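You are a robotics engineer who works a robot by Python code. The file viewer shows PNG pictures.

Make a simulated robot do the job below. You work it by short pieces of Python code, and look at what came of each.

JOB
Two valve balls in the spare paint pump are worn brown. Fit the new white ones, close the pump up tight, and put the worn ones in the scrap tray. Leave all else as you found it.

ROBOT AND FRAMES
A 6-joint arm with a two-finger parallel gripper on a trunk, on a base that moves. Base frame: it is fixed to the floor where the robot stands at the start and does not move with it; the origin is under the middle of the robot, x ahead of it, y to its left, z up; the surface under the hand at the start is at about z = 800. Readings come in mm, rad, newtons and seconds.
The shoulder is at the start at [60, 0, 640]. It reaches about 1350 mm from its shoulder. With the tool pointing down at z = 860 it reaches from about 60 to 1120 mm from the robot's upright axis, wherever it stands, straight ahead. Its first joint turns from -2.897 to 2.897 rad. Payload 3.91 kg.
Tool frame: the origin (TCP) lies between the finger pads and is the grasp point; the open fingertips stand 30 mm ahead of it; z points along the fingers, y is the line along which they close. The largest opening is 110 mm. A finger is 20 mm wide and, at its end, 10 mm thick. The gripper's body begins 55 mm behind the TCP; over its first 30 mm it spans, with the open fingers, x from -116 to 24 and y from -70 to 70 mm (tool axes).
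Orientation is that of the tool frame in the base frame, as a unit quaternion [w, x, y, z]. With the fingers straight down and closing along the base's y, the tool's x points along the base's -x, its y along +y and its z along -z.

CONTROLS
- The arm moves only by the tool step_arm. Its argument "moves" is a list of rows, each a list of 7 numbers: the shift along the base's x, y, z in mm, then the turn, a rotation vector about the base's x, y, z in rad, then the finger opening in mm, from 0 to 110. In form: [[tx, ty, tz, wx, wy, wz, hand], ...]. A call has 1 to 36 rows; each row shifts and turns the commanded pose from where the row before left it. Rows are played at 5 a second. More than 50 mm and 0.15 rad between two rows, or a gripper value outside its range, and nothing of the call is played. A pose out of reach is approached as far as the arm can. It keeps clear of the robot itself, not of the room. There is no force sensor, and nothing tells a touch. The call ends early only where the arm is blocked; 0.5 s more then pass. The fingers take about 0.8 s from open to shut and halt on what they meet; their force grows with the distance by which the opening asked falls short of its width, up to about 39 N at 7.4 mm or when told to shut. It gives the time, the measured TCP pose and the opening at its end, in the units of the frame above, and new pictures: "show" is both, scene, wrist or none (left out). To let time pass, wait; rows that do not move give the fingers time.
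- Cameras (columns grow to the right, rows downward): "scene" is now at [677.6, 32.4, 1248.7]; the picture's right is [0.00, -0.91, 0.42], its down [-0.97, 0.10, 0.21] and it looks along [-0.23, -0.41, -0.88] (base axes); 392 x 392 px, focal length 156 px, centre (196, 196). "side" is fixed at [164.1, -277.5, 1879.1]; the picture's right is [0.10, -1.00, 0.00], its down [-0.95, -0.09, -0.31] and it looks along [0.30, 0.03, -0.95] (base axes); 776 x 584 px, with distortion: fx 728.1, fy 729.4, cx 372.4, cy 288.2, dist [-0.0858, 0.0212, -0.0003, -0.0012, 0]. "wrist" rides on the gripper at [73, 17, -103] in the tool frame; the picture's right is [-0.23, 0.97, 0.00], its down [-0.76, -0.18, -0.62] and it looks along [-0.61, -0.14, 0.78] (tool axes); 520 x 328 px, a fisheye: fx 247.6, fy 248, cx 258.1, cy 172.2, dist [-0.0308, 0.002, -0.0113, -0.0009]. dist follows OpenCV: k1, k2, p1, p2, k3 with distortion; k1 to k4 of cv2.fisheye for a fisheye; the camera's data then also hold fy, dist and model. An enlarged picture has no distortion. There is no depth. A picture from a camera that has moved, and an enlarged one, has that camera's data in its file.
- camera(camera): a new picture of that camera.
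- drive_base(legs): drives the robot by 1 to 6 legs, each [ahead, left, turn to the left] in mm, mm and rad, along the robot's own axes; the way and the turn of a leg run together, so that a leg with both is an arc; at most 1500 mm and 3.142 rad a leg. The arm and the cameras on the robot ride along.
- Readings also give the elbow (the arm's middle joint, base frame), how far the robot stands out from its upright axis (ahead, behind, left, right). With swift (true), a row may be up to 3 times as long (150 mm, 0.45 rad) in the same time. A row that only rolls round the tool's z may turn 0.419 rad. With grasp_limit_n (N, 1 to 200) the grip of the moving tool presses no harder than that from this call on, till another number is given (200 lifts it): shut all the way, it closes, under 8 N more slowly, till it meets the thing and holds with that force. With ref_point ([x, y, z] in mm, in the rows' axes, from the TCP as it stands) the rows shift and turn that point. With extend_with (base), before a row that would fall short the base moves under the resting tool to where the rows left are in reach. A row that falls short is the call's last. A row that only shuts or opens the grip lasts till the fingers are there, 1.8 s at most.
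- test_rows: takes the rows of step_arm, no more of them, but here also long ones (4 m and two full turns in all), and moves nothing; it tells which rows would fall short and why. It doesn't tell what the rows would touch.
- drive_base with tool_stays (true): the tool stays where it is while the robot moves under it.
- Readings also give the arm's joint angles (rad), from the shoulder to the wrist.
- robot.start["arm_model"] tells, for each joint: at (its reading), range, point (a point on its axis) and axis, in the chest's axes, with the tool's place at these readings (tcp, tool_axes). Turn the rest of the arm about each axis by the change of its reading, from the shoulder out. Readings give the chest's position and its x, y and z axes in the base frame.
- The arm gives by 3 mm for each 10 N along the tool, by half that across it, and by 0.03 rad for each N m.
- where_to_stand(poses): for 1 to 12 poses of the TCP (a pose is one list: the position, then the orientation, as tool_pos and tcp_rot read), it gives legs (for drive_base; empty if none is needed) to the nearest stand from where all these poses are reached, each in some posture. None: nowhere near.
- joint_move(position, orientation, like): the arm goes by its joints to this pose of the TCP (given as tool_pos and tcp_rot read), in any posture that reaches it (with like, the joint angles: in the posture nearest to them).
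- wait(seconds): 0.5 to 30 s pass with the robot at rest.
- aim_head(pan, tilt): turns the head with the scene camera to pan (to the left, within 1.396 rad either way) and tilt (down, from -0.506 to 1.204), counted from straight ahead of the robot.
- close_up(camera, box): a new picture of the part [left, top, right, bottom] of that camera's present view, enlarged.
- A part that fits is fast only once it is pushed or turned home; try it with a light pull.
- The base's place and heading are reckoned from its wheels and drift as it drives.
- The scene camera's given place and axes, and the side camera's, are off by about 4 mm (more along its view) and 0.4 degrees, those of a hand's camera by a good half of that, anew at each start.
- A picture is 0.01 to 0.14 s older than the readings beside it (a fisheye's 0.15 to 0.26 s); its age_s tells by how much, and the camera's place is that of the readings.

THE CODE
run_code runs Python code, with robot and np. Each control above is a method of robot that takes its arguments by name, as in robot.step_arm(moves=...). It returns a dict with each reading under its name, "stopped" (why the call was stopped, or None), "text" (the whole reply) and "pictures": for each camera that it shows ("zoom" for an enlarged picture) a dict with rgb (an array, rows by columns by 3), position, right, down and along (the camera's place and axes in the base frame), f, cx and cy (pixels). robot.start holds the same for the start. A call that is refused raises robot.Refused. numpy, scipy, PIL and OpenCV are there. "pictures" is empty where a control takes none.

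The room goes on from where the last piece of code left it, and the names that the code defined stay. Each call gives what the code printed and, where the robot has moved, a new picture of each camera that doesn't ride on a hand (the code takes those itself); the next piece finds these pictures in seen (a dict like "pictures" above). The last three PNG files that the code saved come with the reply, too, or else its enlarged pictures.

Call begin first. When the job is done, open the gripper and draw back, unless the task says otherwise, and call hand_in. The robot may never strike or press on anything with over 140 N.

Request:
begin()

```text
The code runs in /workdir/runs/start0.
t: 0.0
tool_pos: [589.6, 72.4, 1204.6]
tcp_rot: [0.0, 0.001, 1.0, 0.001]
width: 110.3
joint angles: [-0.136, -0.059, 0.0, 1.386, 0.002, 1.812, 0.136]
elbow: [71.9, -0.4, 1234.8]
robot x, y, heading: [1.8, -0.2, 0.002]
stands out: [709.0, 305.0, 305.0, 305.0]
chest position: [60.9, -0.4, 638.9]
chest axes: [[1.0, 0.0, -0.0026], [0.0, 1.0, -0.0002], [0.0026, 0.0002, 1.0]]
head pan, tilt: [-0.436, 0.234]
at 0 s; pictures: scene, side
```

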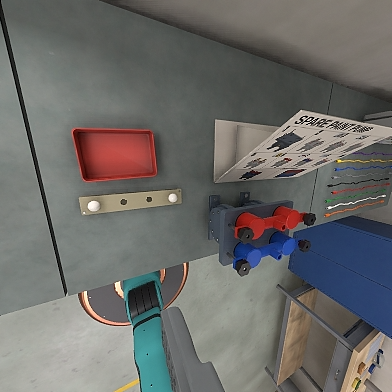

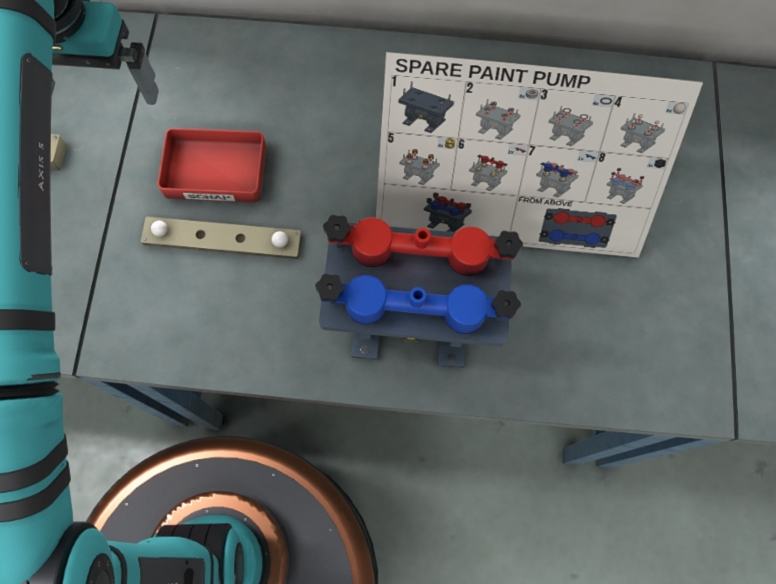

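```python
from PIL import Image
import cv2, json
def sv(p,name):
    Image.fromarray(p['rgb']).save(name)
print(robot.start.keys())
print(robot.start['arm_model'])
r=robot.close_up(camera='side',box=[375,45,545,175]); sv(r['pictures']['zoom'],'a.png')
r=robot.close_up(camera='side',box=[530,65,705,200]); sv(r['pictures']['zoom'],'b.png')
r=robot.close_up(camera='side',box=[375,125,675,265]); sv(r['pictures']['zoom'],'c.png')
print(r['text'])
print({k:v for k,v in r['pictures']['zoom'].items() if k!='rgb'})
```

```text
dict_keys(['stopped', 'text', 't', 'tool_pos', 'tcp_rot', 'width', 'joint angles', 'elbow', 'robot x, y, heading', 'stands out', 'chest position', 'chest axes', 'head pan, tilt', 'pictures', 'arm_model'])
{'at': [-0.13596, -0.05969, 0.0, 1.38666, 0.00087, 1.81183, 0.13614], 'range': [[-2.86234, 2.86234], [-1.46608, 2.05949], [0.0, 0.0], [0.03491, 2.56563], [-2.86234, 2.86234], [-2.00713, 2.00713], [-3.00197, 3.00197]], 'point': [[-1.3, -0.1, -149.3], [-1.7, -0.1, 0.7], [-12.7, -1.6, 178.2], [7.4, 1.2, 595.2], [164.5, 22.7, 682.8], [522.0, 71.6, 773.6], [522.4, 71.7, 703.6]], 'axis': [[0.0026, 0.0002, -1.0], [-0.1355, 0.9908, -0.0001], [0.0, 0.0, 0.0], [-0.1355, 0.9908, -0.0001], [0.9608, 0.1315, 0.244], [-0.1357, 0.9907, 0.0007], [0.0054, 0.0015, -1.0]], 'slides': [False, False, False, False, False, False, False], 'tcp': [523.1, 71.9, 568.6], 'tool_axes': [[-1.0, 0.0, -0.0054], [0.0, 1.0, 0.0015], [0.0054, 0.0015, -1.0]]}
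2.53 times; it has an f, cx and cy of its own
{'position': array([ 164.1, -277.5, 1879.1]), 'right': array([ 0.0958, -0.9954,  0.    ]), 'down': array([-0.9478, -0.0912, -0.3056]), 'along': array([ 0.3042,  0.0293, -0.9522]), 'f': 1844.8, 'cx': -6.8, 'cy': 531.6, 'age_s': 0.106}
at 0 s; pictures: a.png, b.png, c.png
```

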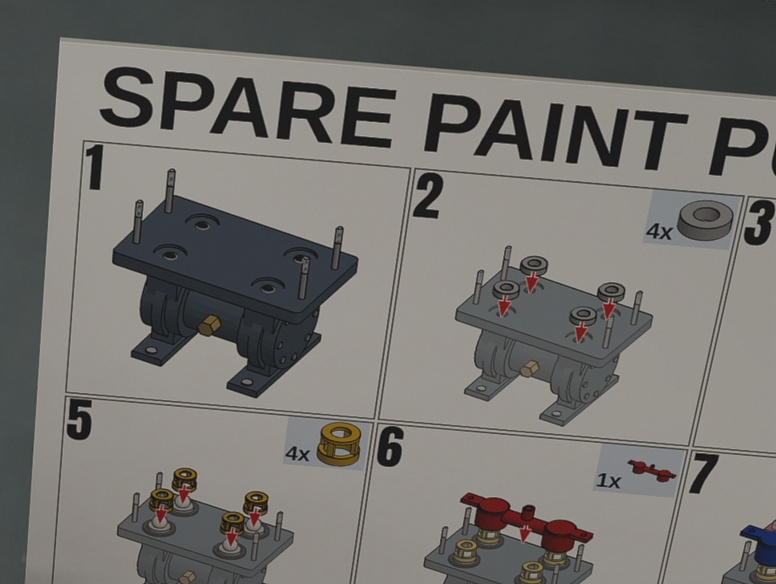

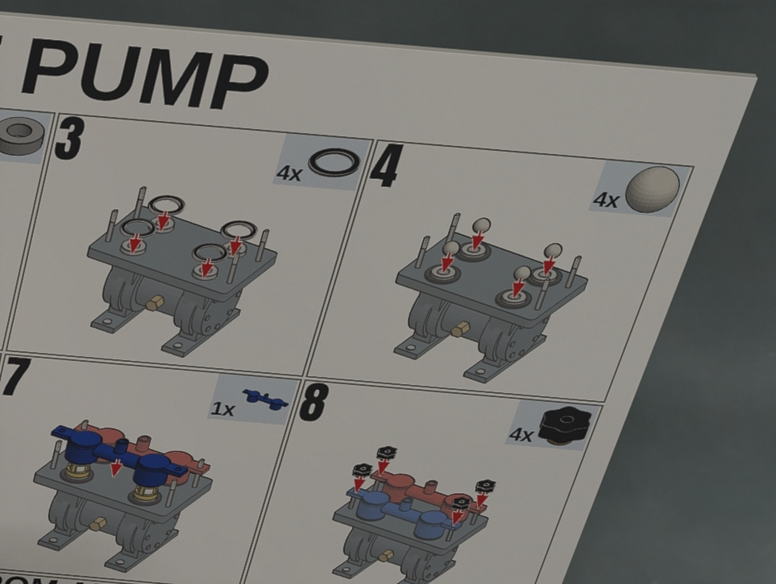

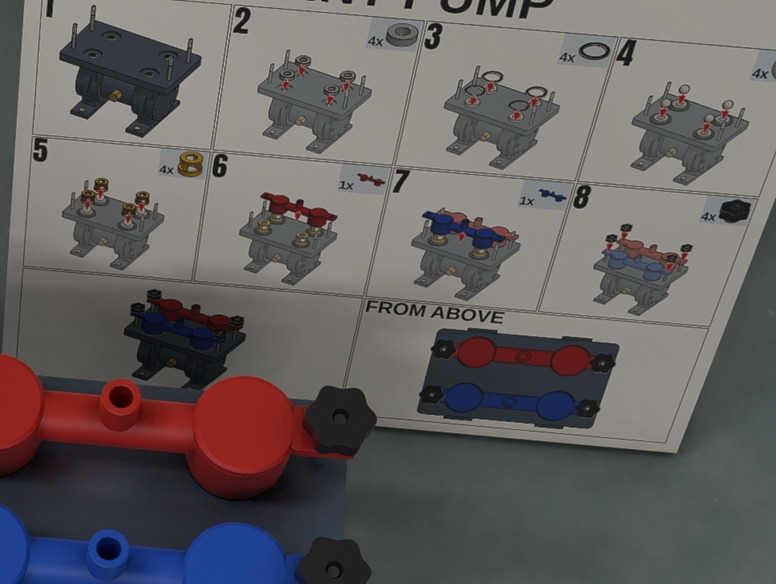

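```python
r=robot.close_up(camera='side',box=[305,200,535,375]); sv(r['pictures']['zoom'],'a.png')
r=robot.close_up(camera='side',box=[125,115,325,270]); sv(r['pictures']['zoom'],'b.png')
r=robot.camera(camera='wrist'); sv(r['pictures']['wrist'],'c.png')
print({k:v for k,v in r['pictures']['wrist'].items() if k!='rgb'})
print({k:v for k,v in robot.start['pictures']['side'].items() if k!='rgb'})
print({k:v for k,v in robot.start['pictures']['scene'].items() if k!='rgb'})
```

```text
{'position': array([ 516.1,   89.7, 1308.3]), 'right': array([0.2272, 0.9738, 0.0016]), 'down': array([ 0.76  , -0.1784,  0.6249]), 'along': array([ 0.6089, -0.1408, -0.7807]), 'f': 247.6, 'cx': 258.1, 'cy': 172.2, 'fy': 248.0, 'dist': array([-0.0308,  0.002 , -0.0113, -0.0009]), 'model': 'fisheye', 'age_s': 0.233}
{'position': array([ 164.1, -277.5, 1879.1]), 'right': array([ 0.0958, -0.9954,  0.    ]), 'down': array([-0.9478, -0.0912, -0.3056]), 'along': array([ 0.3042,  0.0293, -0.9522]), 'f': 728.1, 'cx': 372.4, 'cy': 288.2, 'fy': 729.4, 'dist': array([-0.0858,  0.0212, -0.0003, -0.0012,  0.    ]), 'model': 'radial', 'age_s': 0.106}
{'position': array([ 677.6,   32.4, 1248.7]), 'right': array([ 0.    , -0.9066,  0.4221]), 'down': array([-0.9727,  0.0979,  0.2103]), 'along': array([-0.2319, -0.4106, -0.8818]), 'f': 156.0, 'cx': 196.0, 'cy': 196.0, 'age_s': 0.102}
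at 0 s; pictures: a.png, b.png, c.png
```

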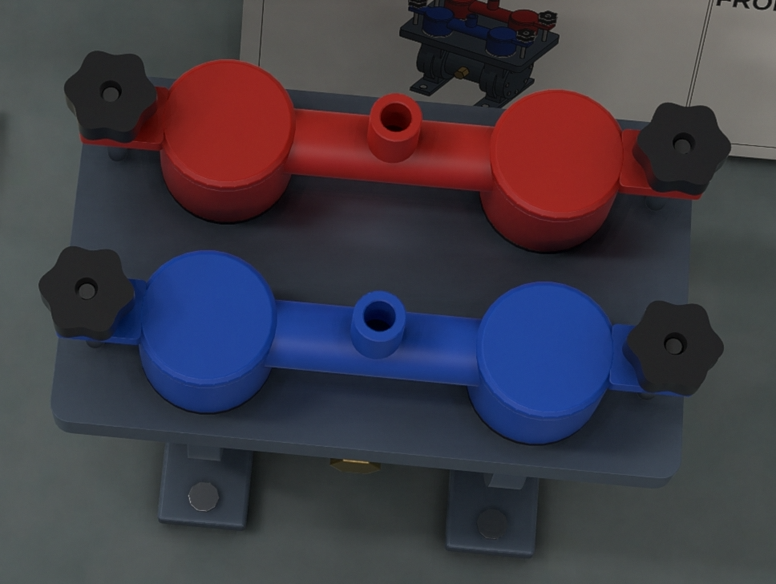

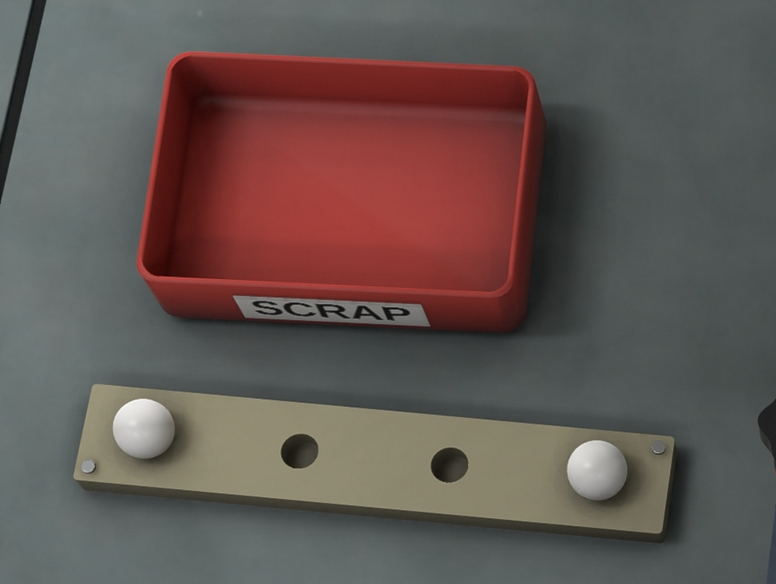

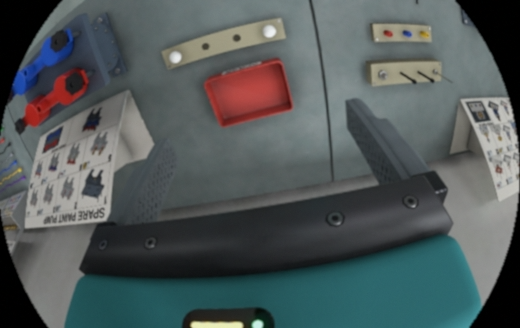

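```python
from scipy.spatial.transform import Rotation as Rot
np.set_printoptions(precision=2,suppress=True,linewidth=150)
def camR(p): return np.array([p['right'],p['down'],p['along']],float).T
def KK(p): return np.array([[p['f'],0,p['cx']],[0,p.get('fy',p['f']),p['cy']],[0,0,1.]])
def ray(p,uv):
    uv=np.array(uv,float).reshape(1,1,2)
    m=p.get('model')
    if m=='fisheye': n=cv2.fisheye.undistortPoints(uv,KK(p),np.array(p['dist'],float))[0,0]
    elif m=='radial': n=cv2.undistortPoints(uv,KK(p),np.array(p['dist'],float))[0,0]
    else: n=np.array([(uv[0,0,0]-p['cx'])/p['f'],(uv[0,0,1]-p['cy'])/p.get('fy',p['f'])])
    d=camR(p)@np.array([n[0],n[1],1.]); return np.array(p['position'],float),d/np.linalg.norm(d)
def proj(p,X):
    X=np.atleast_2d(np.array(X,float)); c=(X-p['position'])@camR(p)
    m=p.get('model')
    if m=='fisheye': u=cv2.fisheye.projectPoints(c.reshape(-1,1,3),np.zeros(3),np.zeros(3),KK(p),np.array(p['dist'],float))[0].reshape(-1,2)
    elif m=='radial': u=cv2.projectPoints(c,np.zeros(3),np.zeros(3),KK(p),np.array(p['dist'],float))[0].reshape(-1,2)
    else: u=np.c_[c[:,0]/c[:,2]*p['f']+p['cx'],c[:,1]/c[:,2]*p.get('fy',p['f'])+p['cy']]
    return u if len(u)>1 else u[0]
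def onz(p,uv,z):
    o,d=ray(p,uv); return o+d*(z-o[2])/d[2]
def tri(obs):
    A=np.zeros((3,3));b=np.zeros(3);rs=[]
    for p,uv in obs:
        o,d=ray(p,uv);M=np.eye(3)-np.outer(d,d);A+=M;b+=M@o;rs.append((o,M))
    X=np.linalg.solve(A,b); return X,np.array([np.linalg.norm(M@(X-o)) for o,M in rs])
S0=robot.start['pictures']['side'];C0=robot.start['pictures']['scene'];W0=r['pictures']['wrist']
print('ballL',tri([(S0,(159.5,228.5)),(C0,(94,206)),(W0,(269,31))]))
print('ballR',tri([(S0,(280,239.5)),(C0,(173,198)),(W0,(175,57))]))
print('knob RL',tri([(S0,(337,227)),(C0,(246,235))]))
print('knob BL',tri([(S0,(330,287)),(C0,(243,268))]))
print('knob RR',tri([(S0,(509,243)),(C0,(310,219))]))
print('knob BR',tri([(S0,(507,303)),(C0,(305,245))]))
r=robot.close_up(camera='scene',box=[195,180,335,290]); sv(r['pictures']['zoom'],'a.png')
print({k:v for k,v in r['pictures']['zoom'].items() if k!='rgb'})
```

```text
ballL (array([568.11, 100.39, 821.44]), array([1.49, 2.36, 0.9 ]))
ballR (array([567.42, -93.31, 821.9 ]), array([0.52, 0.95, 0.73]))
knob RL (array([ 517.4 , -197.21, 1014.03]), array([0.85, 0.85]))
knob BL (array([ 435.75, -196.75, 1014.31]), array([1.71, 1.71]))
knob RR (array([ 516.93, -418.81, 1017.07]), array([0.75, 0.75]))
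knob BR (array([ 437.22, -419.51, 1016.02]), array([0.66, 0.66]))
{'position': array([ 677.6,   32.4, 1248.7]), 'right': array([ 0.  , -0.91,  0.42]), 'down': array([-0.97,  0.1 ,  0.21]), 'along': array([-0.23, -0.41, -0.88]), 'f': 436.8, 'cx': 2.8, 'cy': 86.8, 'age_s': 0.102}
at 0 s; pictures: a.png
```

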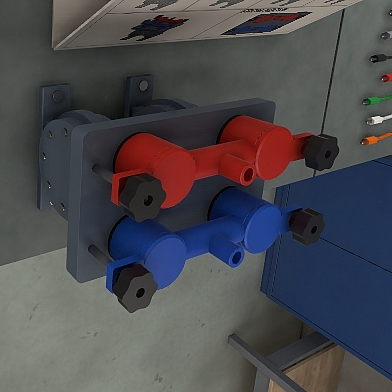

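```python
print('sheet TL',tri([(S0,(387,52)),(C0,(301,110))]))
print('sheet BL',onz(C0,(214,182),800),'BR',onz(S0,(640,257),800))
print('table front',onz(S0,(75,375),800),onz(S0,(735,438),800),'back',onz(S0,(157,14),800),onz(S0,(715,62),800))
for uv in [(165,128),(264,132),(258,193),(159,188)]: print('tray',onz(S0,uv,835))
st={}
def upd(r):
    st['p']=np.array(r['tool_pos'],float); q=r['tcp_rot']; st['R']=Rot.from_quat([q[1],q[2],q[3],q[0]]); st['w']=r['width']; st['j']=np.array(r['joint angles']); st['t']=r['t']
upd(robot.start)
RD=Rot.from_matrix(np.array([[-1,0,0],[0,1,0],[0,0,-1.]]))
print(robot.test_rows(moves=[[-150,-380,0,0,0,0,110]])['text'])
```

```text
sheet TL (array([ 753.57, -240.7 , 1066.16]), array([1.79, 1.79]))
sheet BL [ 601.44 -243.57  800.  ] BR [ 601.83 -665.25  800.  ]
table front [327.79 192.21 800.  ] [ 326.86 -807.22  800.  ] back [988.66 192.62 800.  ] [ 988.08 -812.28  800.  ]
tray [738.93 118.95 835.  ]
tray [745.86 -44.47 835.  ]
tray [637.03 -50.78 835.  ]
tray [631.3  107.98 835.  ]
every row is in reach
at 0 s; pictures: scene, side
```

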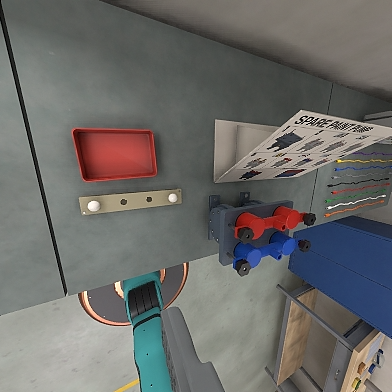

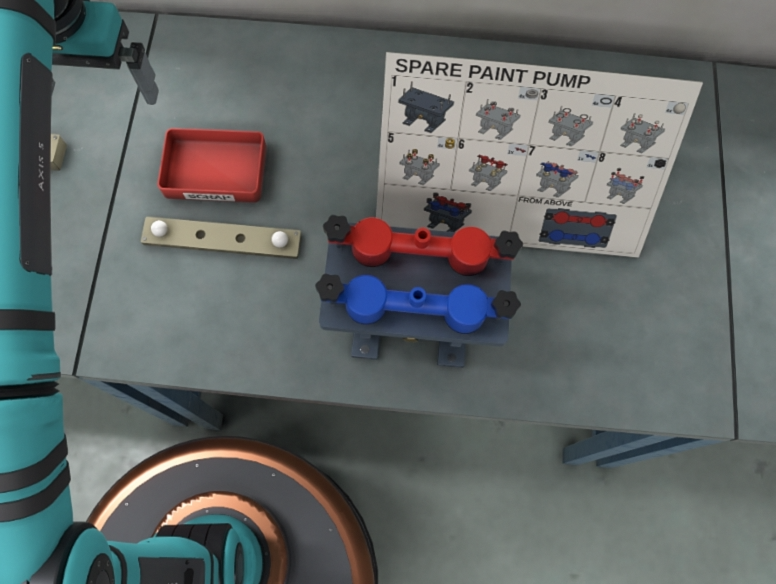

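```python
def RY(yaw): return Rot.from_rotvec([0,0,yaw])*RD
def getyaw():
    y=st['R'].as_matrix()[:,1]; return np.arctan2(-y[0],y[1])
cmd={'p':st['p'].copy(),'R':st['R'],'w':110.,'yaw':0.}
def play(rows,**kw):
    r=None
    for i in range(0,len(rows),36):
        r=robot.step_arm(moves=[[float(x) for x in row] for row in rows[i:i+36]],**kw); upd(r)
        if r['stopped']:
            print('STOPPED',r['stopped'],st['p']); cmd['p']=st['p'].copy(); cmd['R']=st['R']; 
            y=getyaw(); cmd['yaw']=y+2*np.pi*np.round((cmd['yaw']-y)/(2*np.pi))
            break
    return r
def go(p=None,yaw=None,w=None,R=None,step=40,rstep=0.14,hold=0,**kw):
    p=cmd['p'].copy() if p is None else np.array(p,float)
    d=p-cmd['p']
    if R is not None: rv=(R*cmd['R'].inv()).as_rotvec(); Rn=R
    elif yaw is not None:
        Rn=RY(yaw)
        e=(RY(cmd['yaw'])*cmd['R'].inv()).as_rotvec()
        if np.linalg.norm(e)>1e-6: rv=(Rn*cmd['R'].inv()).as_rotvec()
        else: rv=np.array([0,0,yaw-cmd['yaw']])
        cmd['yaw']=yaw
    else: rv=np.zeros(3); Rn=cmd['R']
    if w is not None: cmd['w']=float(w)
    n=int(max(1,np.ceil(np.linalg.norm(d)/step),np.ceil(np.linalg.norm(rv)/rstep)))
    rows=[list(d/n)+list(rv/n)+[cmd['w']] for _ in range(n)]+[[0]*6+[cmd['w']]]*hold
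    cmd['p']=p; cmd['R']=Rn
    return play(rows,**kw)
def rep(tag=''):
    print(tag,'p',st['p'],'err',st['p']-cmd['p'],'roterr',np.round((st['R']*cmd['R'].inv()).as_rotvec(),4).tolist(),'yaw %.3f'%getyaw(),'w',st['w'],'j',st['j'],'t',st['t'])
def cam(c,name=None):
    p=robot.camera(camera=c)['pictures'][c]
    if name: sv(p,name)
    return p
def zoom(c,box,name=None):
    p=robot.close_up(camera=c,box=[int(round(b)) for b in box])['pictures']['zoom']
    if name: sv(p,name)
    return p
r=go([430,-310,1205],yaw=0); rep()
W1=cam('wrist','a.png')
```

```text
p [ 429.3 -307.7 1205.5] err [-0.7  2.3  0.5] roterr [0.002, 0.002, -0.002] yaw -0.002 w 110.3 j [ 0.7  -0.15  0.    1.47  0.    1.82 -0.7 ] t 3.5
at 4 s; pictures: scene, side, a.png
```

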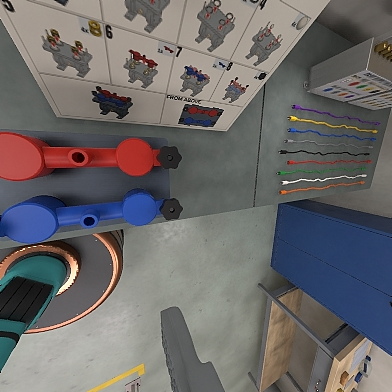

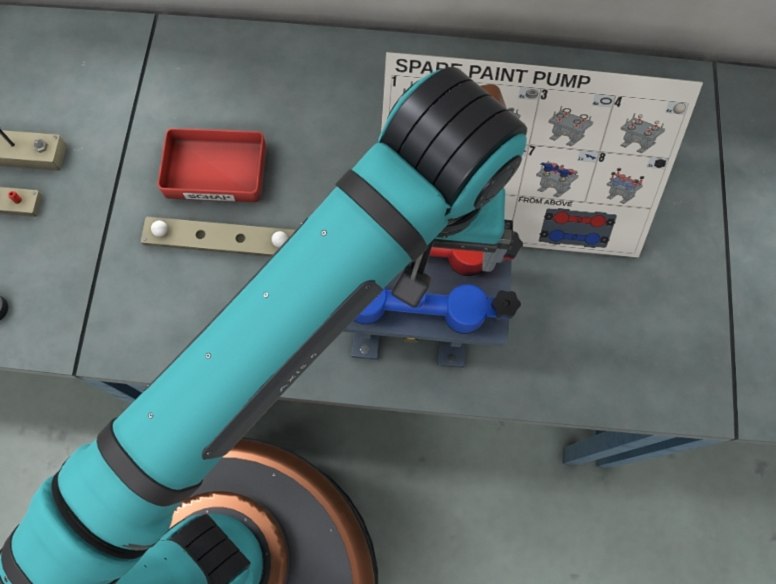

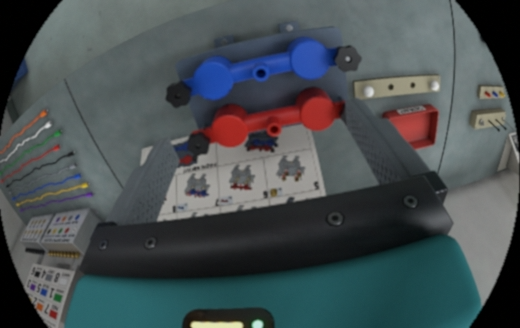

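```python
r=robot.aim_head(pan=0.35,tilt=0.7); upd(r); C1=r['pictures']['scene']
print(r['text']); print({k:v for k,v in C1.items() if k!='rgb'})
print(st['R'].inv().apply(C1['position']-st['p']))
```

```text
t: 4.8
tool_pos: [429.4, -307.6, 1205.5]
tcp_rot: [0.0, 0.001, 1.0, 0.001]
width: 110.3
joint angles: [0.696, -0.147, 0.0, 1.47, 0.002, 1.819, -0.696]
elbow: [30.6, 27.1, 1229.9]
robot x, y, heading: [1.8, -0.2, 0.002]
stands out: [539.0, 305.0, 305.0, 378.0]
chest position: [61.5, -0.4, 639.6]
chest axes: [[1.0, 0.0, -0.0019], [0.0, 1.0, 0.0008], [0.0019, -0.0008, 1.0]]
head pan, tilt: [0.058, 0.527]
cut short: leg 1
{'position': array([ 489.9, -302.2, 1244.7]), 'right': array([ 0.  , -1.  , -0.06]), 'down': array([-0.86, -0.03,  0.5 ]), 'along': array([-0.5 ,  0.05, -0.86]), 'f': 156.0, 'cx': 196.0, 'cy': 196.0, 'age_s': 0.115}
[-60.49   5.6  -39.19]
at 5 s; pictures: scene, side
```

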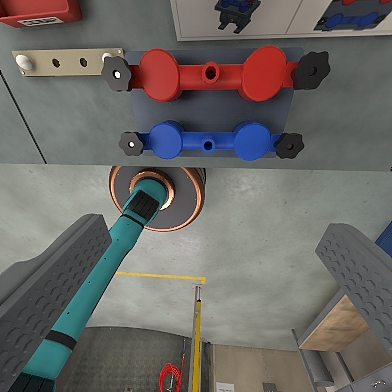

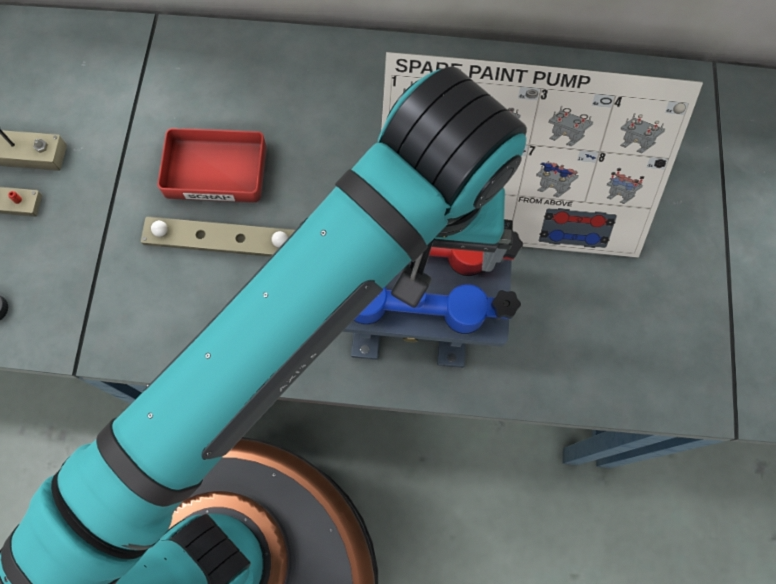

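```python
r=robot.aim_head(pan=0.0,tilt=0.45); upd(r); C1=r['pictures']['scene']
print(r['stopped'],r['head pan, tilt']); print({k:v for k,v in C1.items() if k!='rgb'})
print(st['R'].inv().apply(C1['position']-st['p']))
def zat(c,X,half,name=None,base=None):
    base=base or cam(c)
    u=proj(base,X); H,Wd=base['rgb'].shape[:2]
    hx=half; hy=half*H/Wd
    cx=min(max(u[0],hx),Wd-hx); cy=min(max(u[1],hy),H-hy)
    return zoom(c,[cx-hx,cy-hy,cx+hx,cy+hy],name)
Z1=zat('scene',[477,-220,1000],70,'a.png',C1)
Z2=zat('scene',[477,-400,1000],70,'b.png',C1)
Z3=zat('wrist',[477,-310,1000],110,'c.png')
for z in (Z1,Z2,Z3): print({k:v for k,v in z.items() if k!='rgb'})
```

```text
None [0.002, 0.45]
{'position': array([ 497.1, -307.4, 1242.9]), 'right': array([ 0., -1., -0.]), 'down': array([-0.9 , -0.  ,  0.44]), 'along': array([-0.44,  0.  , -0.9 ]), 'f': 156.0, 'cx': 196.0, 'cy': 196.0, 'age_s': 0.095}
[-67.72   0.51 -37.53]
{'position': array([ 497.1, -307.4, 1242.9]), 'right': array([ 0., -1., -0.]), 'down': array([-0.9 , -0.  ,  0.44]), 'along': array([-0.44,  0.  , -0.9 ]), 'f': 436.8, 'cx': 361.2, 'cy': 364.0, 'age_s': 0.095}
{'position': array([ 497.1, -307.4, 1242.9]), 'right': array([ 0., -1., -0.]), 'down': array([-0.9 , -0.  ,  0.44]), 'along': array([-0.44,  0.  , -0.9 ]), 'f': 436.8, 'cx': 16.8, 'cy': 364.0, 'age_s': 0.095}
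{'position': array([ 355.6, -290.1, 1309. ]), 'right': array([0.23, 0.97, 0.  ]), 'down': array([ 0.76, -0.18,  0.62]), 'along': array([ 0.61, -0.14, -0.78]), 'f': 465.6, 'cx': 242.9, 'cy': 432.4, 'age_s': 0.225}
at 6 s; pictures: scene, side, a.png, b.png, c.png
```

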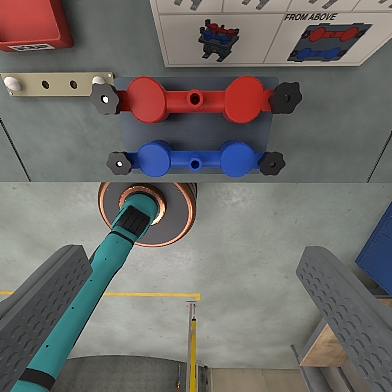

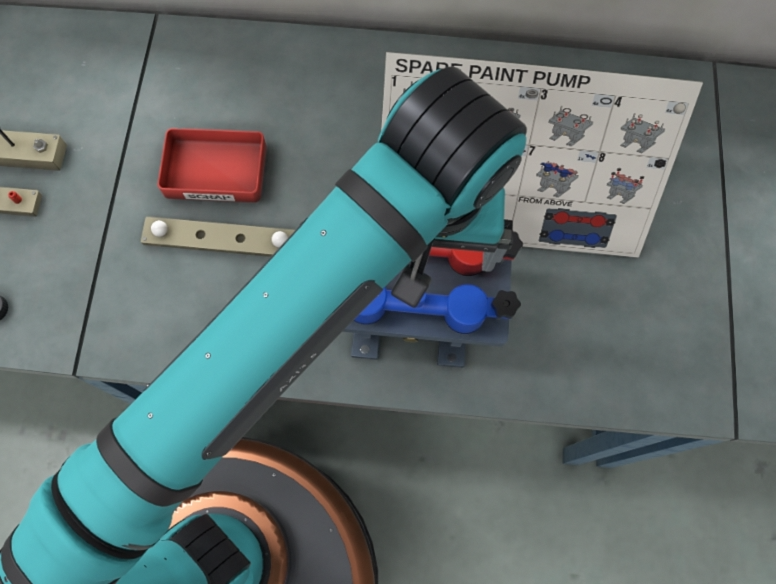

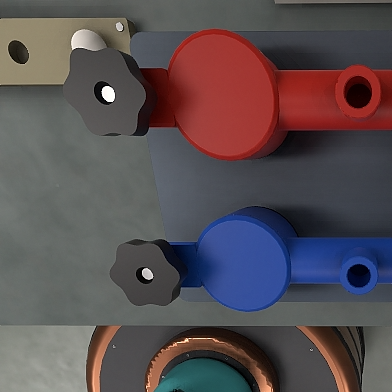

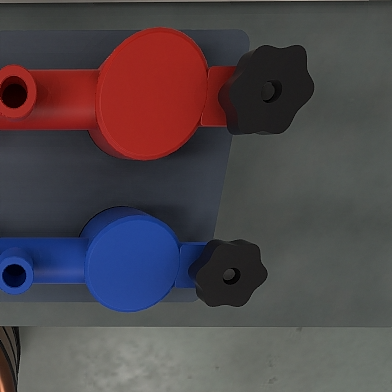

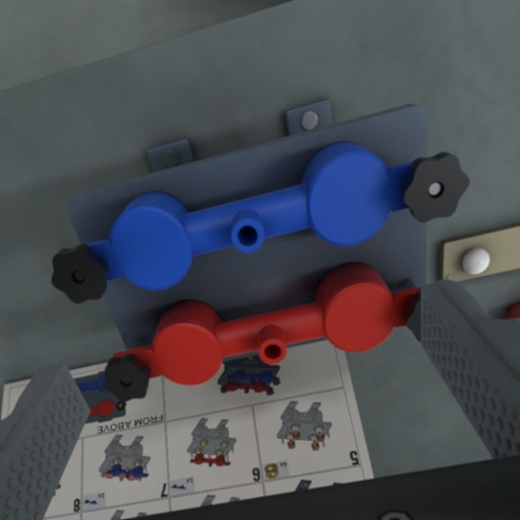

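```python
import datetime
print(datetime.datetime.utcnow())
def trim(n=2,tol=0.3):
    for i in range(n):
        e=cmd['p']-st['p']; er=(cmd['R']*st['R'].inv()).as_rotvec()
        if np.linalg.norm(e)<tol and np.linalg.norm(er)<0.002: break
        if np.linalg.norm(e)>8 or np.linalg.norm(er)>0.05: print('trim: large error',e,er); break
        play([list(e)+list(er)+[cmd['w']],[0]*6+[cmd['w']]])
def tag(p,c):
    p['tp']=st['p'].copy(); p['tR']=st['R']; p['cam']=c; return p
def still(t=0.5):
    r=robot.wait(seconds=t); upd(r)
KN={'BL':np.array([436,-197,1015.]),'RL':np.array([517,-197,1015.]),'BR':np.array([436,-419,1015.]),'RR':np.array([517,-419,1015.])}
V=[]
for yaw in [0,np.pi/2,0,-np.pi/2,-np.pi]:
    go([440,-200,1090],yaw=yaw); trim(); still(); rep()
    if yaw==0 and V: continue
    b=cam('scene'); bw=cam('wrist')
    V.append(dict(s=tag(zat('scene',KN['BL'],45,None,b),'scene'),w=tag(zat('wrist',KN['BL'],60,None,bw),'wrist'),sb=tag(b,'scene'),wb=tag(bw,'wrist'),s2=tag(zat('scene',KN['RL'],45,None,b),'scene'),w2=tag(zat('wrist',KN['RL'],60,None,bw),'wrist')))
def mont(ims,name,cols=2):
    ims=[i['rgb'] if isinstance(i,dict) else i for i in ims]
    h=max(i.shape[0] for i in ims);w=max(i.shape[1] for i in ims);rows=(len(ims)+cols-1)//cols
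    M=np.zeros((rows*h,cols*w,3),np.uint8)
    for k,i in enumerate(ims): M[k//cols*h:k//cols*h+i.shape[0],k%cols*w:k%cols*w+i.shape[1]]=i
    Image.fromarray(M).save(name)
mont([v['s'] for v in V],'a.png'); mont([v['w'] for v in V],'b.png'); mont([v['sb'] for v in V],'c.png')
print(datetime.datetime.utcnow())
```

```text
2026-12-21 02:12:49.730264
 p [ 439.7 -200.  1091.4] err [-0.3  0.   1.4] roterr [-0.006, 0.002, 0.008] yaw 0.008 w 110.3 j [ 0.48 -0.28  0.    1.79 -0.01  1.62 -0.49] t 9.4
 p [ 440.4 -200.9 1089.9] err [ 0.4 -0.9 -0.1] roterr [-0.0014, 0.0042, 0.0014] yaw 1.572 w 110.3 j [ 0.49 -0.27  0.    1.79  0.    1.62 -2.06] t 13.9
 p [ 441.3 -199.5 1091.3] err [1.3 0.5 1.3] roterr [0.002, 0.0, 0.012] yaw 0.012 w 110.3 j [ 0.49 -0.27  0.    1.79  0.    1.62 -0.5 ] t 18.6
 p [ 440.9 -200.  1089.9] err [ 0.9  0.  -0.1] roterr [-0.0, 0.0028, -0.0] yaw -1.571 w 110.3 j [ 0.48 -0.28  0.    1.8  -0.    1.62  1.09] t 23.1
 p [ 440.3 -199.7 1089.8] err [ 0.3  0.3 -0.2] roterr [0.0, -0.004, 0.002] yaw -3.140 w 110.3 j [ 0.48 -0.28  0.    1.8   0.    1.61  2.66] t 27.6
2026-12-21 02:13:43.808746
at 28 s; pictures: scene, side, a.png, b.png, c.png
```

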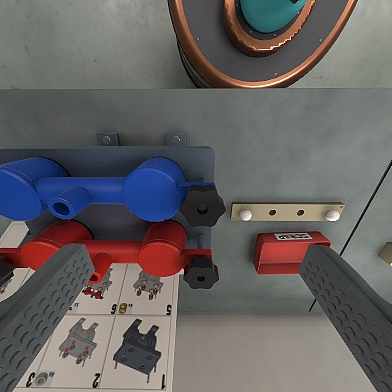

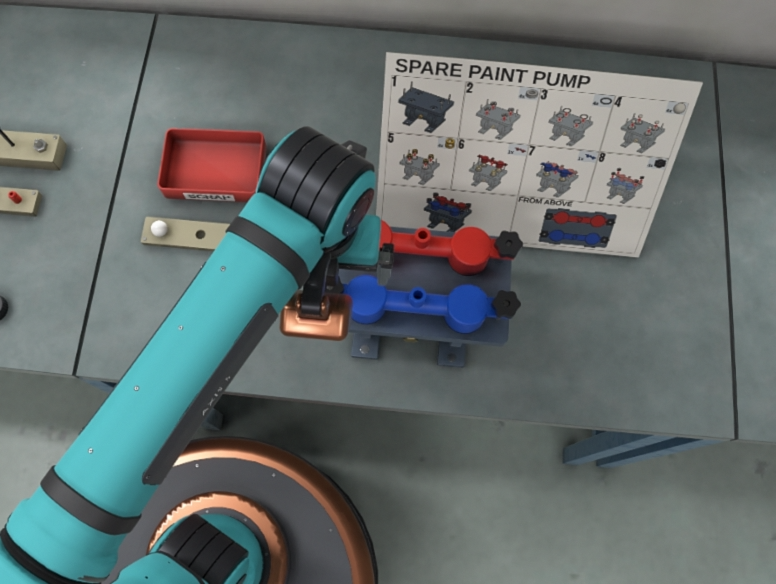

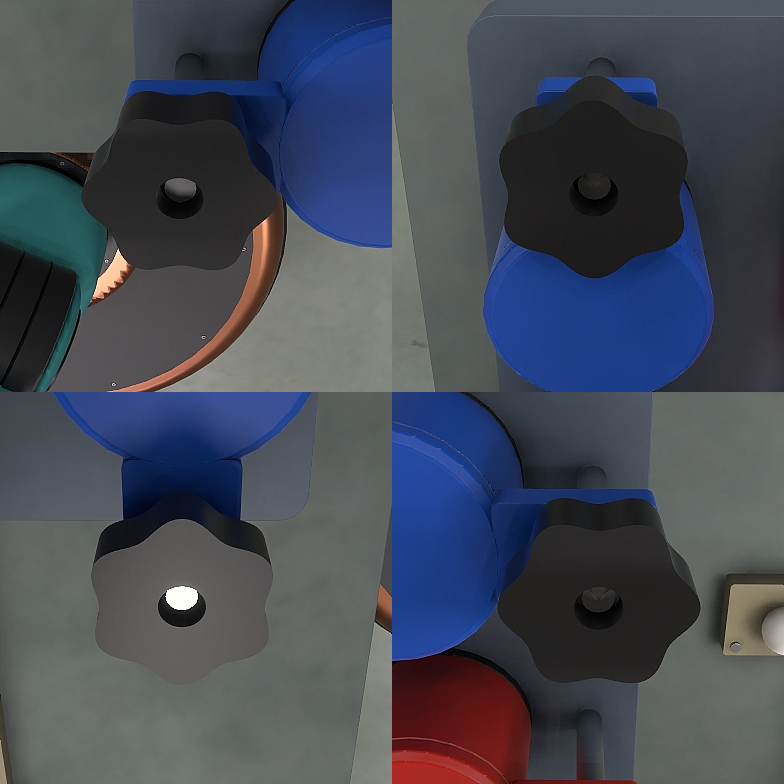

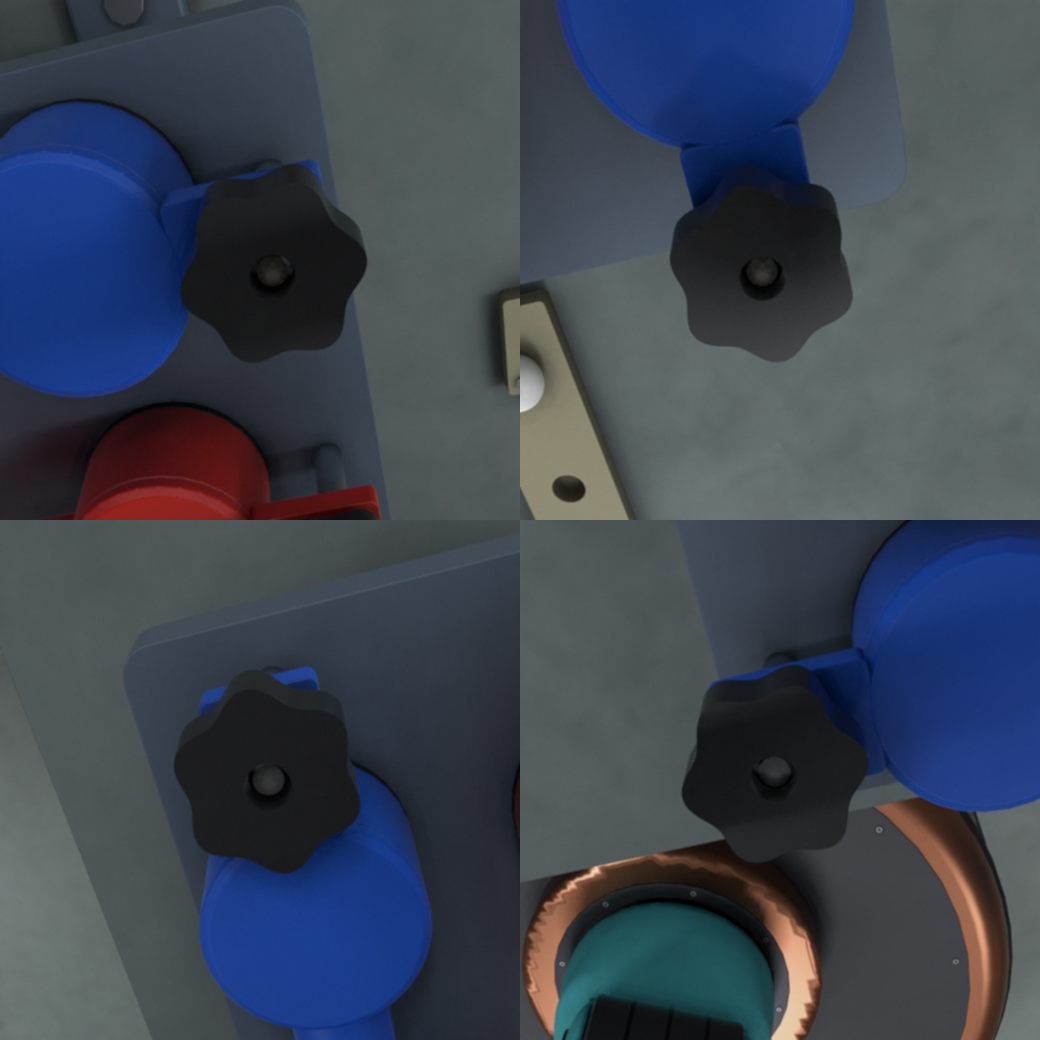

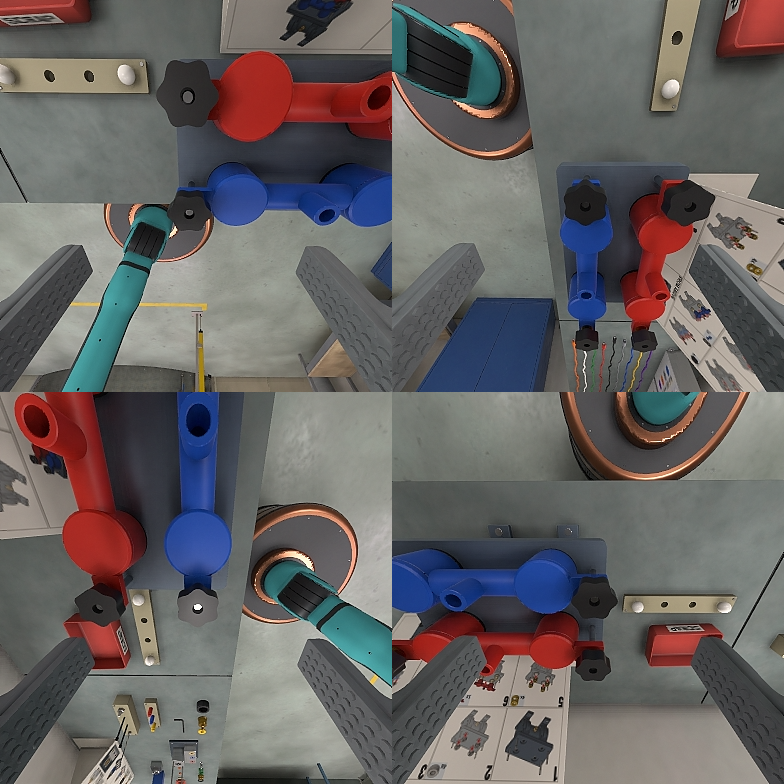

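```python
mont([v['s2'] for v in V],'a.png'); mont([v['w2'] for v in V],'b.png')
```

```text
at 28 s; pictures: a.png, b.png
```

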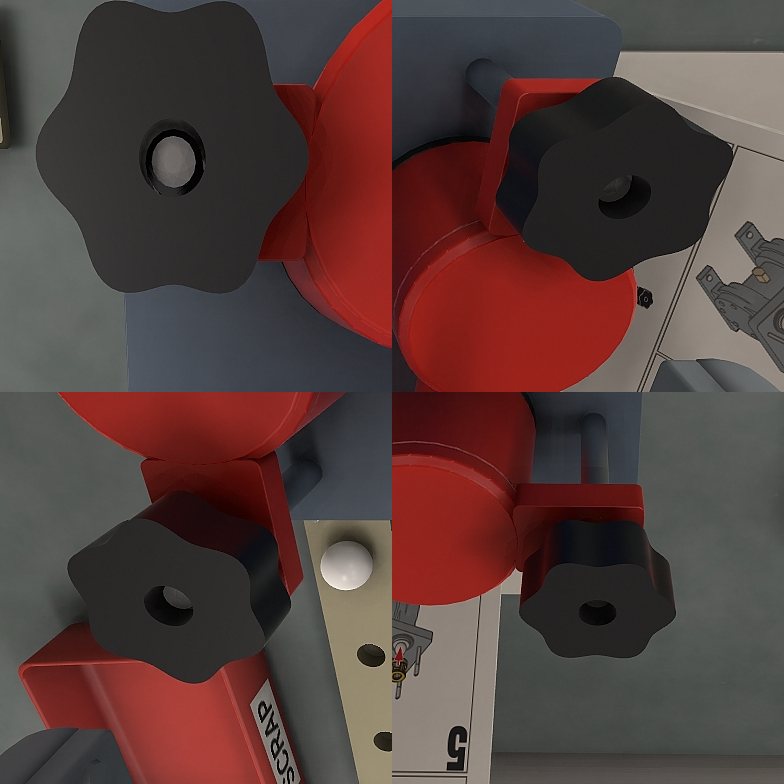

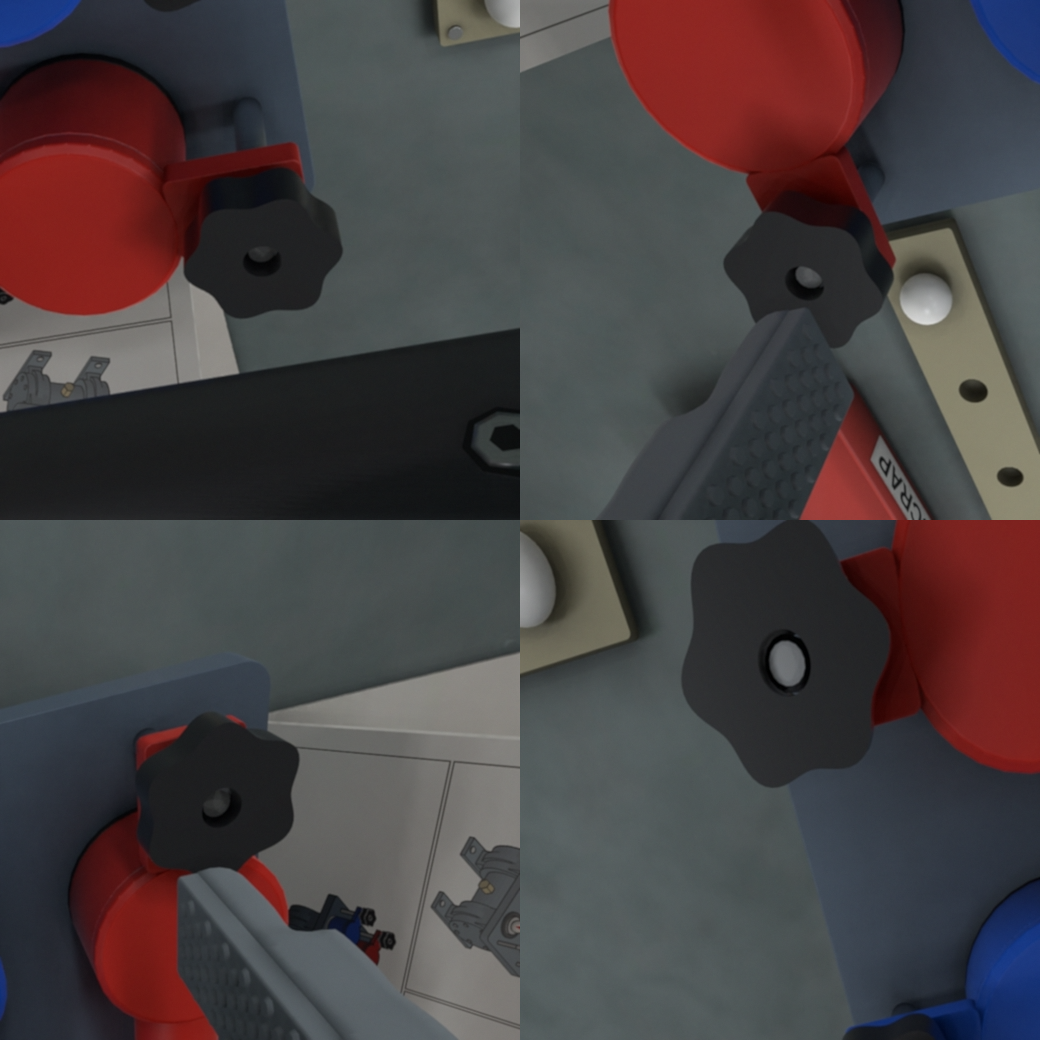

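```python
from scipy.optimize import least_squares
for z,c in ((Z1,'scene'),(Z2,'scene'),(Z3,'wrist')):
    z['tp']=np.array([429.4,-307.6,1205.5]); z['tR']=Rot.from_quat([0.001,1,0.001,0]); z['cam']=c
OBS=[]
for v,a,b,c,d in zip(V,[(180.5,197),(202.5,193),(182,214),(206.5,215)],[(272,275),(242,279),(268.5,265),(253,257)],[(172.5,157),(232.5,196.5),(169,214),(205,221)],[(262,261.5),(284.5,283),(221,287),(264,142)]):
    OBS+=[('BL',v['s'],a),('BL',v['w'],b),('RL',v['s2'],c),('RL',v['w2'],d)]
OBS+=[('RL',Z1,(104.5,93)),('BL',Z1,(144.5,275)),('RR',Z2,(272,91)),('BR',Z2,(232,275)),('BL',Z3,(437,189)),('BR',Z3,(77,277)),('RR',Z3,(126,381)),('pR',Z1,(358,91)),('pB',Z1,(359,275)),('pB',Z3,(247,235)),('pR',Z3,(272,351))]
CAL={'scene':np.zeros(6),'wrist':np.zeros(6)}
def cor(p,cal=None):
    if p.get('cam') not in ('scene','wrist') or p.get('cor'): return p
    c=(cal or CAL)[p['cam']]; q=dict(p); R=p['tR']
    dR=Rot.from_rotvec(R.apply(c[3:]))
    q['position']=p['position']+R.apply(c[:3])
    for k in ('right','down','along'): q[k]=dR.apply(p[k])
    q['cor']=True
    return q
def bundle(OBS):
    names=sorted(set(o[0] for o in OBS))
    X0=[tri([(o[1],o[2]) for o in OBS if o[0]==n])[0] for n in names]
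    def f(x):
        cal={'scene':x[:6],'wrist':x[6:12]}; res=[]
        for n,p,uv in OBS:
            X=x[12+3*names.index(n):][:3]; o,d=ray(cor(p,cal),uv); e=(X-o)-d*((X-o)@d); res+=list(e/(0.3+0.001*np.linalg.norm(X-o)))
        res+=list(x[:3]/4)+list(x[3:6]/0.007)+list(x[6:9]/2.3)+list(x[9:12]/0.004)
        return np.array(res)
    s=least_squares(f,np.r_[np.zeros(12),np.ravel(X0)],x_scale=np.r_[[1,1,1,.005,.005,.005]*2,np.ones(3*len(names))])
    cov=np.linalg.inv(s.jac.T@s.jac); sd=np.sqrt(np.diag(cov))
    print('cal',np.round(s.x[:12],4).tolist(),'\nsd',np.round(sd[:12],4).tolist())
    for i,n in enumerate(names): print(n,s.x[12+3*i:15+3*i],sd[12+3*i:15+3*i])
    print(np.linalg.norm(s.fun[:-12].reshape(-1,3),axis=1))
    return {'scene':s.x[:6],'wrist':s.x[6:12]},{n:s.x[12+3*i:15+3*i] for i,n in enumerate(names)}
CAL,PT=bundle(OBS)
```

```text
cal [1.8479, -1.2877, 4.252, -0.0045, 0.003, 0.0062, -1.0524, -0.6697, -1.0782, -0.0024, -0.0034, -0.0023] 
sd [0.7814, 0.4888, 2.0889, 0.0029, 0.0037, 0.0036, 0.8492, 0.6607, 2.0039, 0.0027, 0.0032, 0.0031]
BL [ 438.14 -195.29 1017.53] [0.17 0.18 2.33]
BR [ 437.75 -416.38 1018.02] [0.68 1.42 3.41]
RL [ 518.6  -195.56 1018.15] [0.62 0.29 2.32]
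RR [ 517.56 -416.09 1018.42] [1.25 1.62 3.81]
pB [ 437.84 -305.78 1016.7 ] [0.51 0.48 3.28]
pR [ 518.54 -305.96 1016.64] [1.02 0.53 3.61]
[0.92 1.29 0.86 1.57 0.82 2.15 0.44 1.56 1.15 2.2  0.73 1.15 0.74 1.62 0.51 0.93 0.81 0.79 0.58 0.24 0.68 0.27 0.7  0.41 0.54 0.62 0.5 ]
at 28 s; pictures: none, as the robot has not moved
```

```python
def O(p,uv,z): return onz(cor(p),uv,z)
def T(*obs): return tri([(cor(p),uv) for p,uv in obs])
p=V[0]['s2']
for uv in [(36,155),(309,157),(115,293),(218,293),(166,287),(75,232)]:
    X=O(p,uv,1018); d=X-PT['RL']; print(uv,X,np.hypot(*d[:2]),np.degrees(np.arctan2(d[1],d[0])))
def ortho(p,c,z,half=40,s=6,grid=10):
    p=cor(p); n=int(2*half*s); ii,jj=np.meshgrid(np.arange(n),np.arange(n),indexing='ij')
    X=np.c_[c[0]+half-(ii.ravel()+.5)/s,c[1]+half-(jj.ravel()+.5)/s,np.full(n*n,z)]
    if p.get('model'): u=proj(p,X)
    else: u=proj(p,X)
    u=(u-0.5).reshape(n,n,2).astype(np.float32)
    im=cv2.remap(p['rgb'],u[...,0],u[...,1],cv2.INTER_CUBIC)
    im=(255*(im/255.)**0.7).astype(np.uint8)
    cv2.line(im,(n//2,n//2-8),(n//2,n//2+8),(0,255,0),1);cv2.line(im,(n//2-8,n//2),(n//2+8,n//2),(0,255,0),1)
    return im
def draw(p,curves,name=None,up=1,gamma=0.7):
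    q=cor(p); im=(255*(p['rgb']/255.)**gamma).astype(np.uint8)
    if up!=1: im=cv2.resize(im,None,fx=up,fy=up,interpolation=cv2.INTER_CUBIC)
    cols=[(0,255,0),(255,255,0),(0,255,255),(255,0,255),(255,128,0),(255,255,255)]
    for k,cv in enumerate(curves):
        u=np.atleast_2d(proj(q,cv))*up-0.5
        for a in u:
            if np.all(np.abs(a)<5000): cv2.circle(im,(int(round(a[0]*8)),int(round(a[1]*8))),6,cols[k%6],-1,cv2.LINE_AA,3)
    if name: Image.fromarray(im).save(name)
    return im
def circ(c,r,z=None,n=48):
    t=np.linspace(0,2*np.pi,n,endpoint=False); return np.c_[c[0]+r*np.cos(t),c[1]+r*np.sin(t),np.full(n,c[2] if z is None else z)]
def star(c,z,ph,R0=18.7,a=1.4,n=72):
    t=np.linspace(0,2*np.pi,n,endpoint=False); r=R0+a*np.cos(6*(t-ph)); return np.c_[c[0]+r*np.cos(t),c[1]+r*np.sin(t),np.full(n,z)]
# ear corner (RL, outer, -x side): V3 s2 top(642,507)?, V0 w2
print('ear top corner',T((V[3]['s2'],(643-392,509-392)),(V[0]['s2'],(10,10)))[0] if False else '')
print('ear -x outer top',T((V[0]['w2'],(301,163)),(V[3]['s2'],(643-392,509-392)),(V[1]['s2'],(521-392,95))))
print('ear -x outer bot',T((V[0]['w2'],(297,145)),(V[3]['s2'],(641-392,486-392)),(V[1]['s2'],(505-392,80))))
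print('stud base',T((V[0]['w2'],(247,112)),(V[3]['s2'],(594-392,424-392)),(V[1]['s2'],(481-392,74))))
ims=[]
for v in V: ims.append(draw(v['s2'],[star(PT['RL'],1018,np.pi/2),star(PT['RL'],1004,np.pi/2),circ([518.5,-241,998],27.5)]))
mont(ims,'a.png')
ims=[]
for v in V: ims.append(draw(v['s'],[star(PT['BL'],1018,np.pi/2),star(PT['BL'],1004,np.pi/2),circ([438,-241,998],27.5)]))
mont(ims,'b.png')
```

```text
(36, 155) [ 518.78 -177.17 1018.  ] 18.38669855509121 89.4631092866786
(309, 157) [ 518.65 -213.26 1018.  ] 17.703569871715246 -89.84937922812487
(115, 293) [ 502.1  -186.63 1018.  ] 18.7604360041816 151.59595742089184
(218, 293) [ 502.14 -201.36 1018.  ] 17.45597960428695 -160.59966223295518
(166, 287) [ 502.9  -193.94 1018.  ] 15.78367522758112 174.12653059785714
(75, 232) [ 509.8  -181.57 1018.  ] 16.533204674216144 122.19294701310713
ear top corner 
ear -x outer top (array([ 506.41, -183.21,  999.55]), array([0.9 , 0.59, 0.34]))
ear -x outer bot (array([ 506.72, -183.2 ,  991.56]), array([0.7 , 0.43, 0.3 ]))
stud base (array([ 518.14, -194.97,  954.65]), array([0.59, 0.57, 0.3 ]))
at 28 s; pictures: a.png, b.png
```

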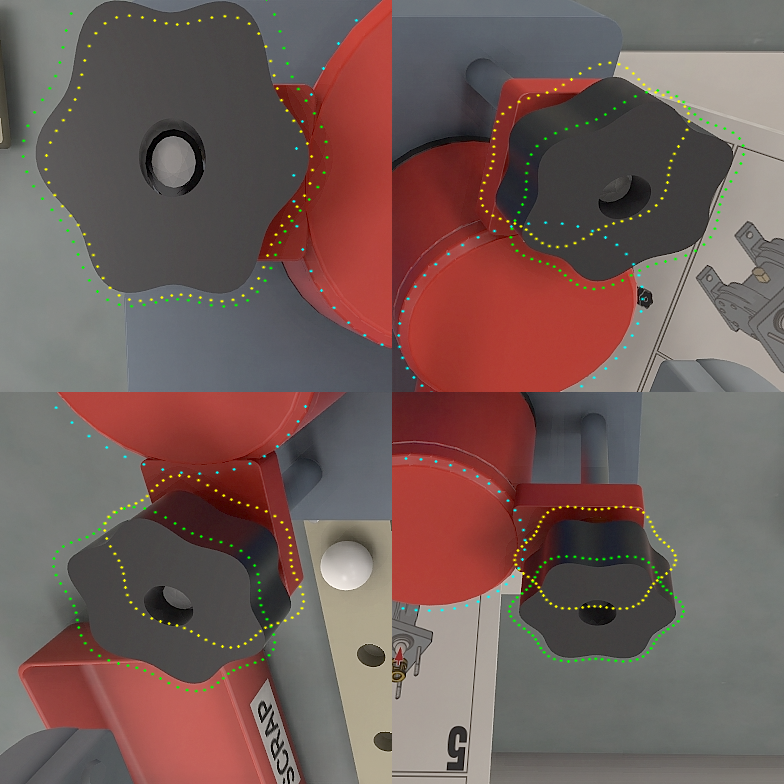

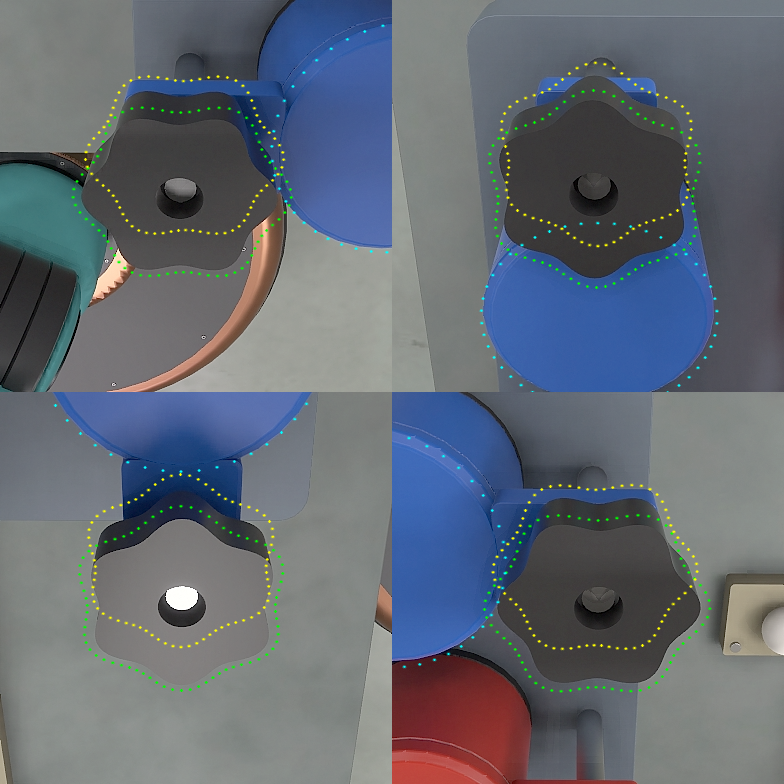

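```python
go([438,-195.3,1090],yaw=-np.pi*5/6,w=50,hold=4); trim(); still(); rep()
b=tag(cam('scene'),'scene'); bw=tag(cam('wrist'),'wrist')
def tp(x): return st['p']+st['R'].apply(x)
def fing(w=None):
    w=st['w'] if w is None else w; out=[]
    for s in (-1,1):
        out+= [tp([x,s*w/2,30]) for x in np.linspace(-10,10,11)]+[tp([x,s*(w/2+10),30]) for x in np.linspace(-10,10,11)]+[tp([x,s*w/2,z]) for x in (-10,10) for z in np.linspace(10,30,5)]
    return np.array(out)
def zt(c,X,half,base=None): return tag(zat(c,X,half,None,base),c)
F1=zt('scene',tp([0,0,30]),75,b); F2=zt('wrist',tp([0,0,30]),75,bw)
draw(F1,[fing(),star(PT['BL'],1018,np.pi/2,16.85,1.15)],'a.png',up=2); draw(F2,[fing(),star(PT['BL'],1018,np.pi/2,16.85,1.15)],'b.png',up=2)
```

```text
p [ 436.8 -195.5 1089.8] err [-1.2 -0.2 -0.2] roterr [-0.0018, -0.0088, 0.0047] yaw -2.613 w 49.9 j [ 0.48 -0.28  0.    1.8   0.    1.61  2.13] t 30.9
at 31 s; pictures: scene, side, a.png, b.png
```

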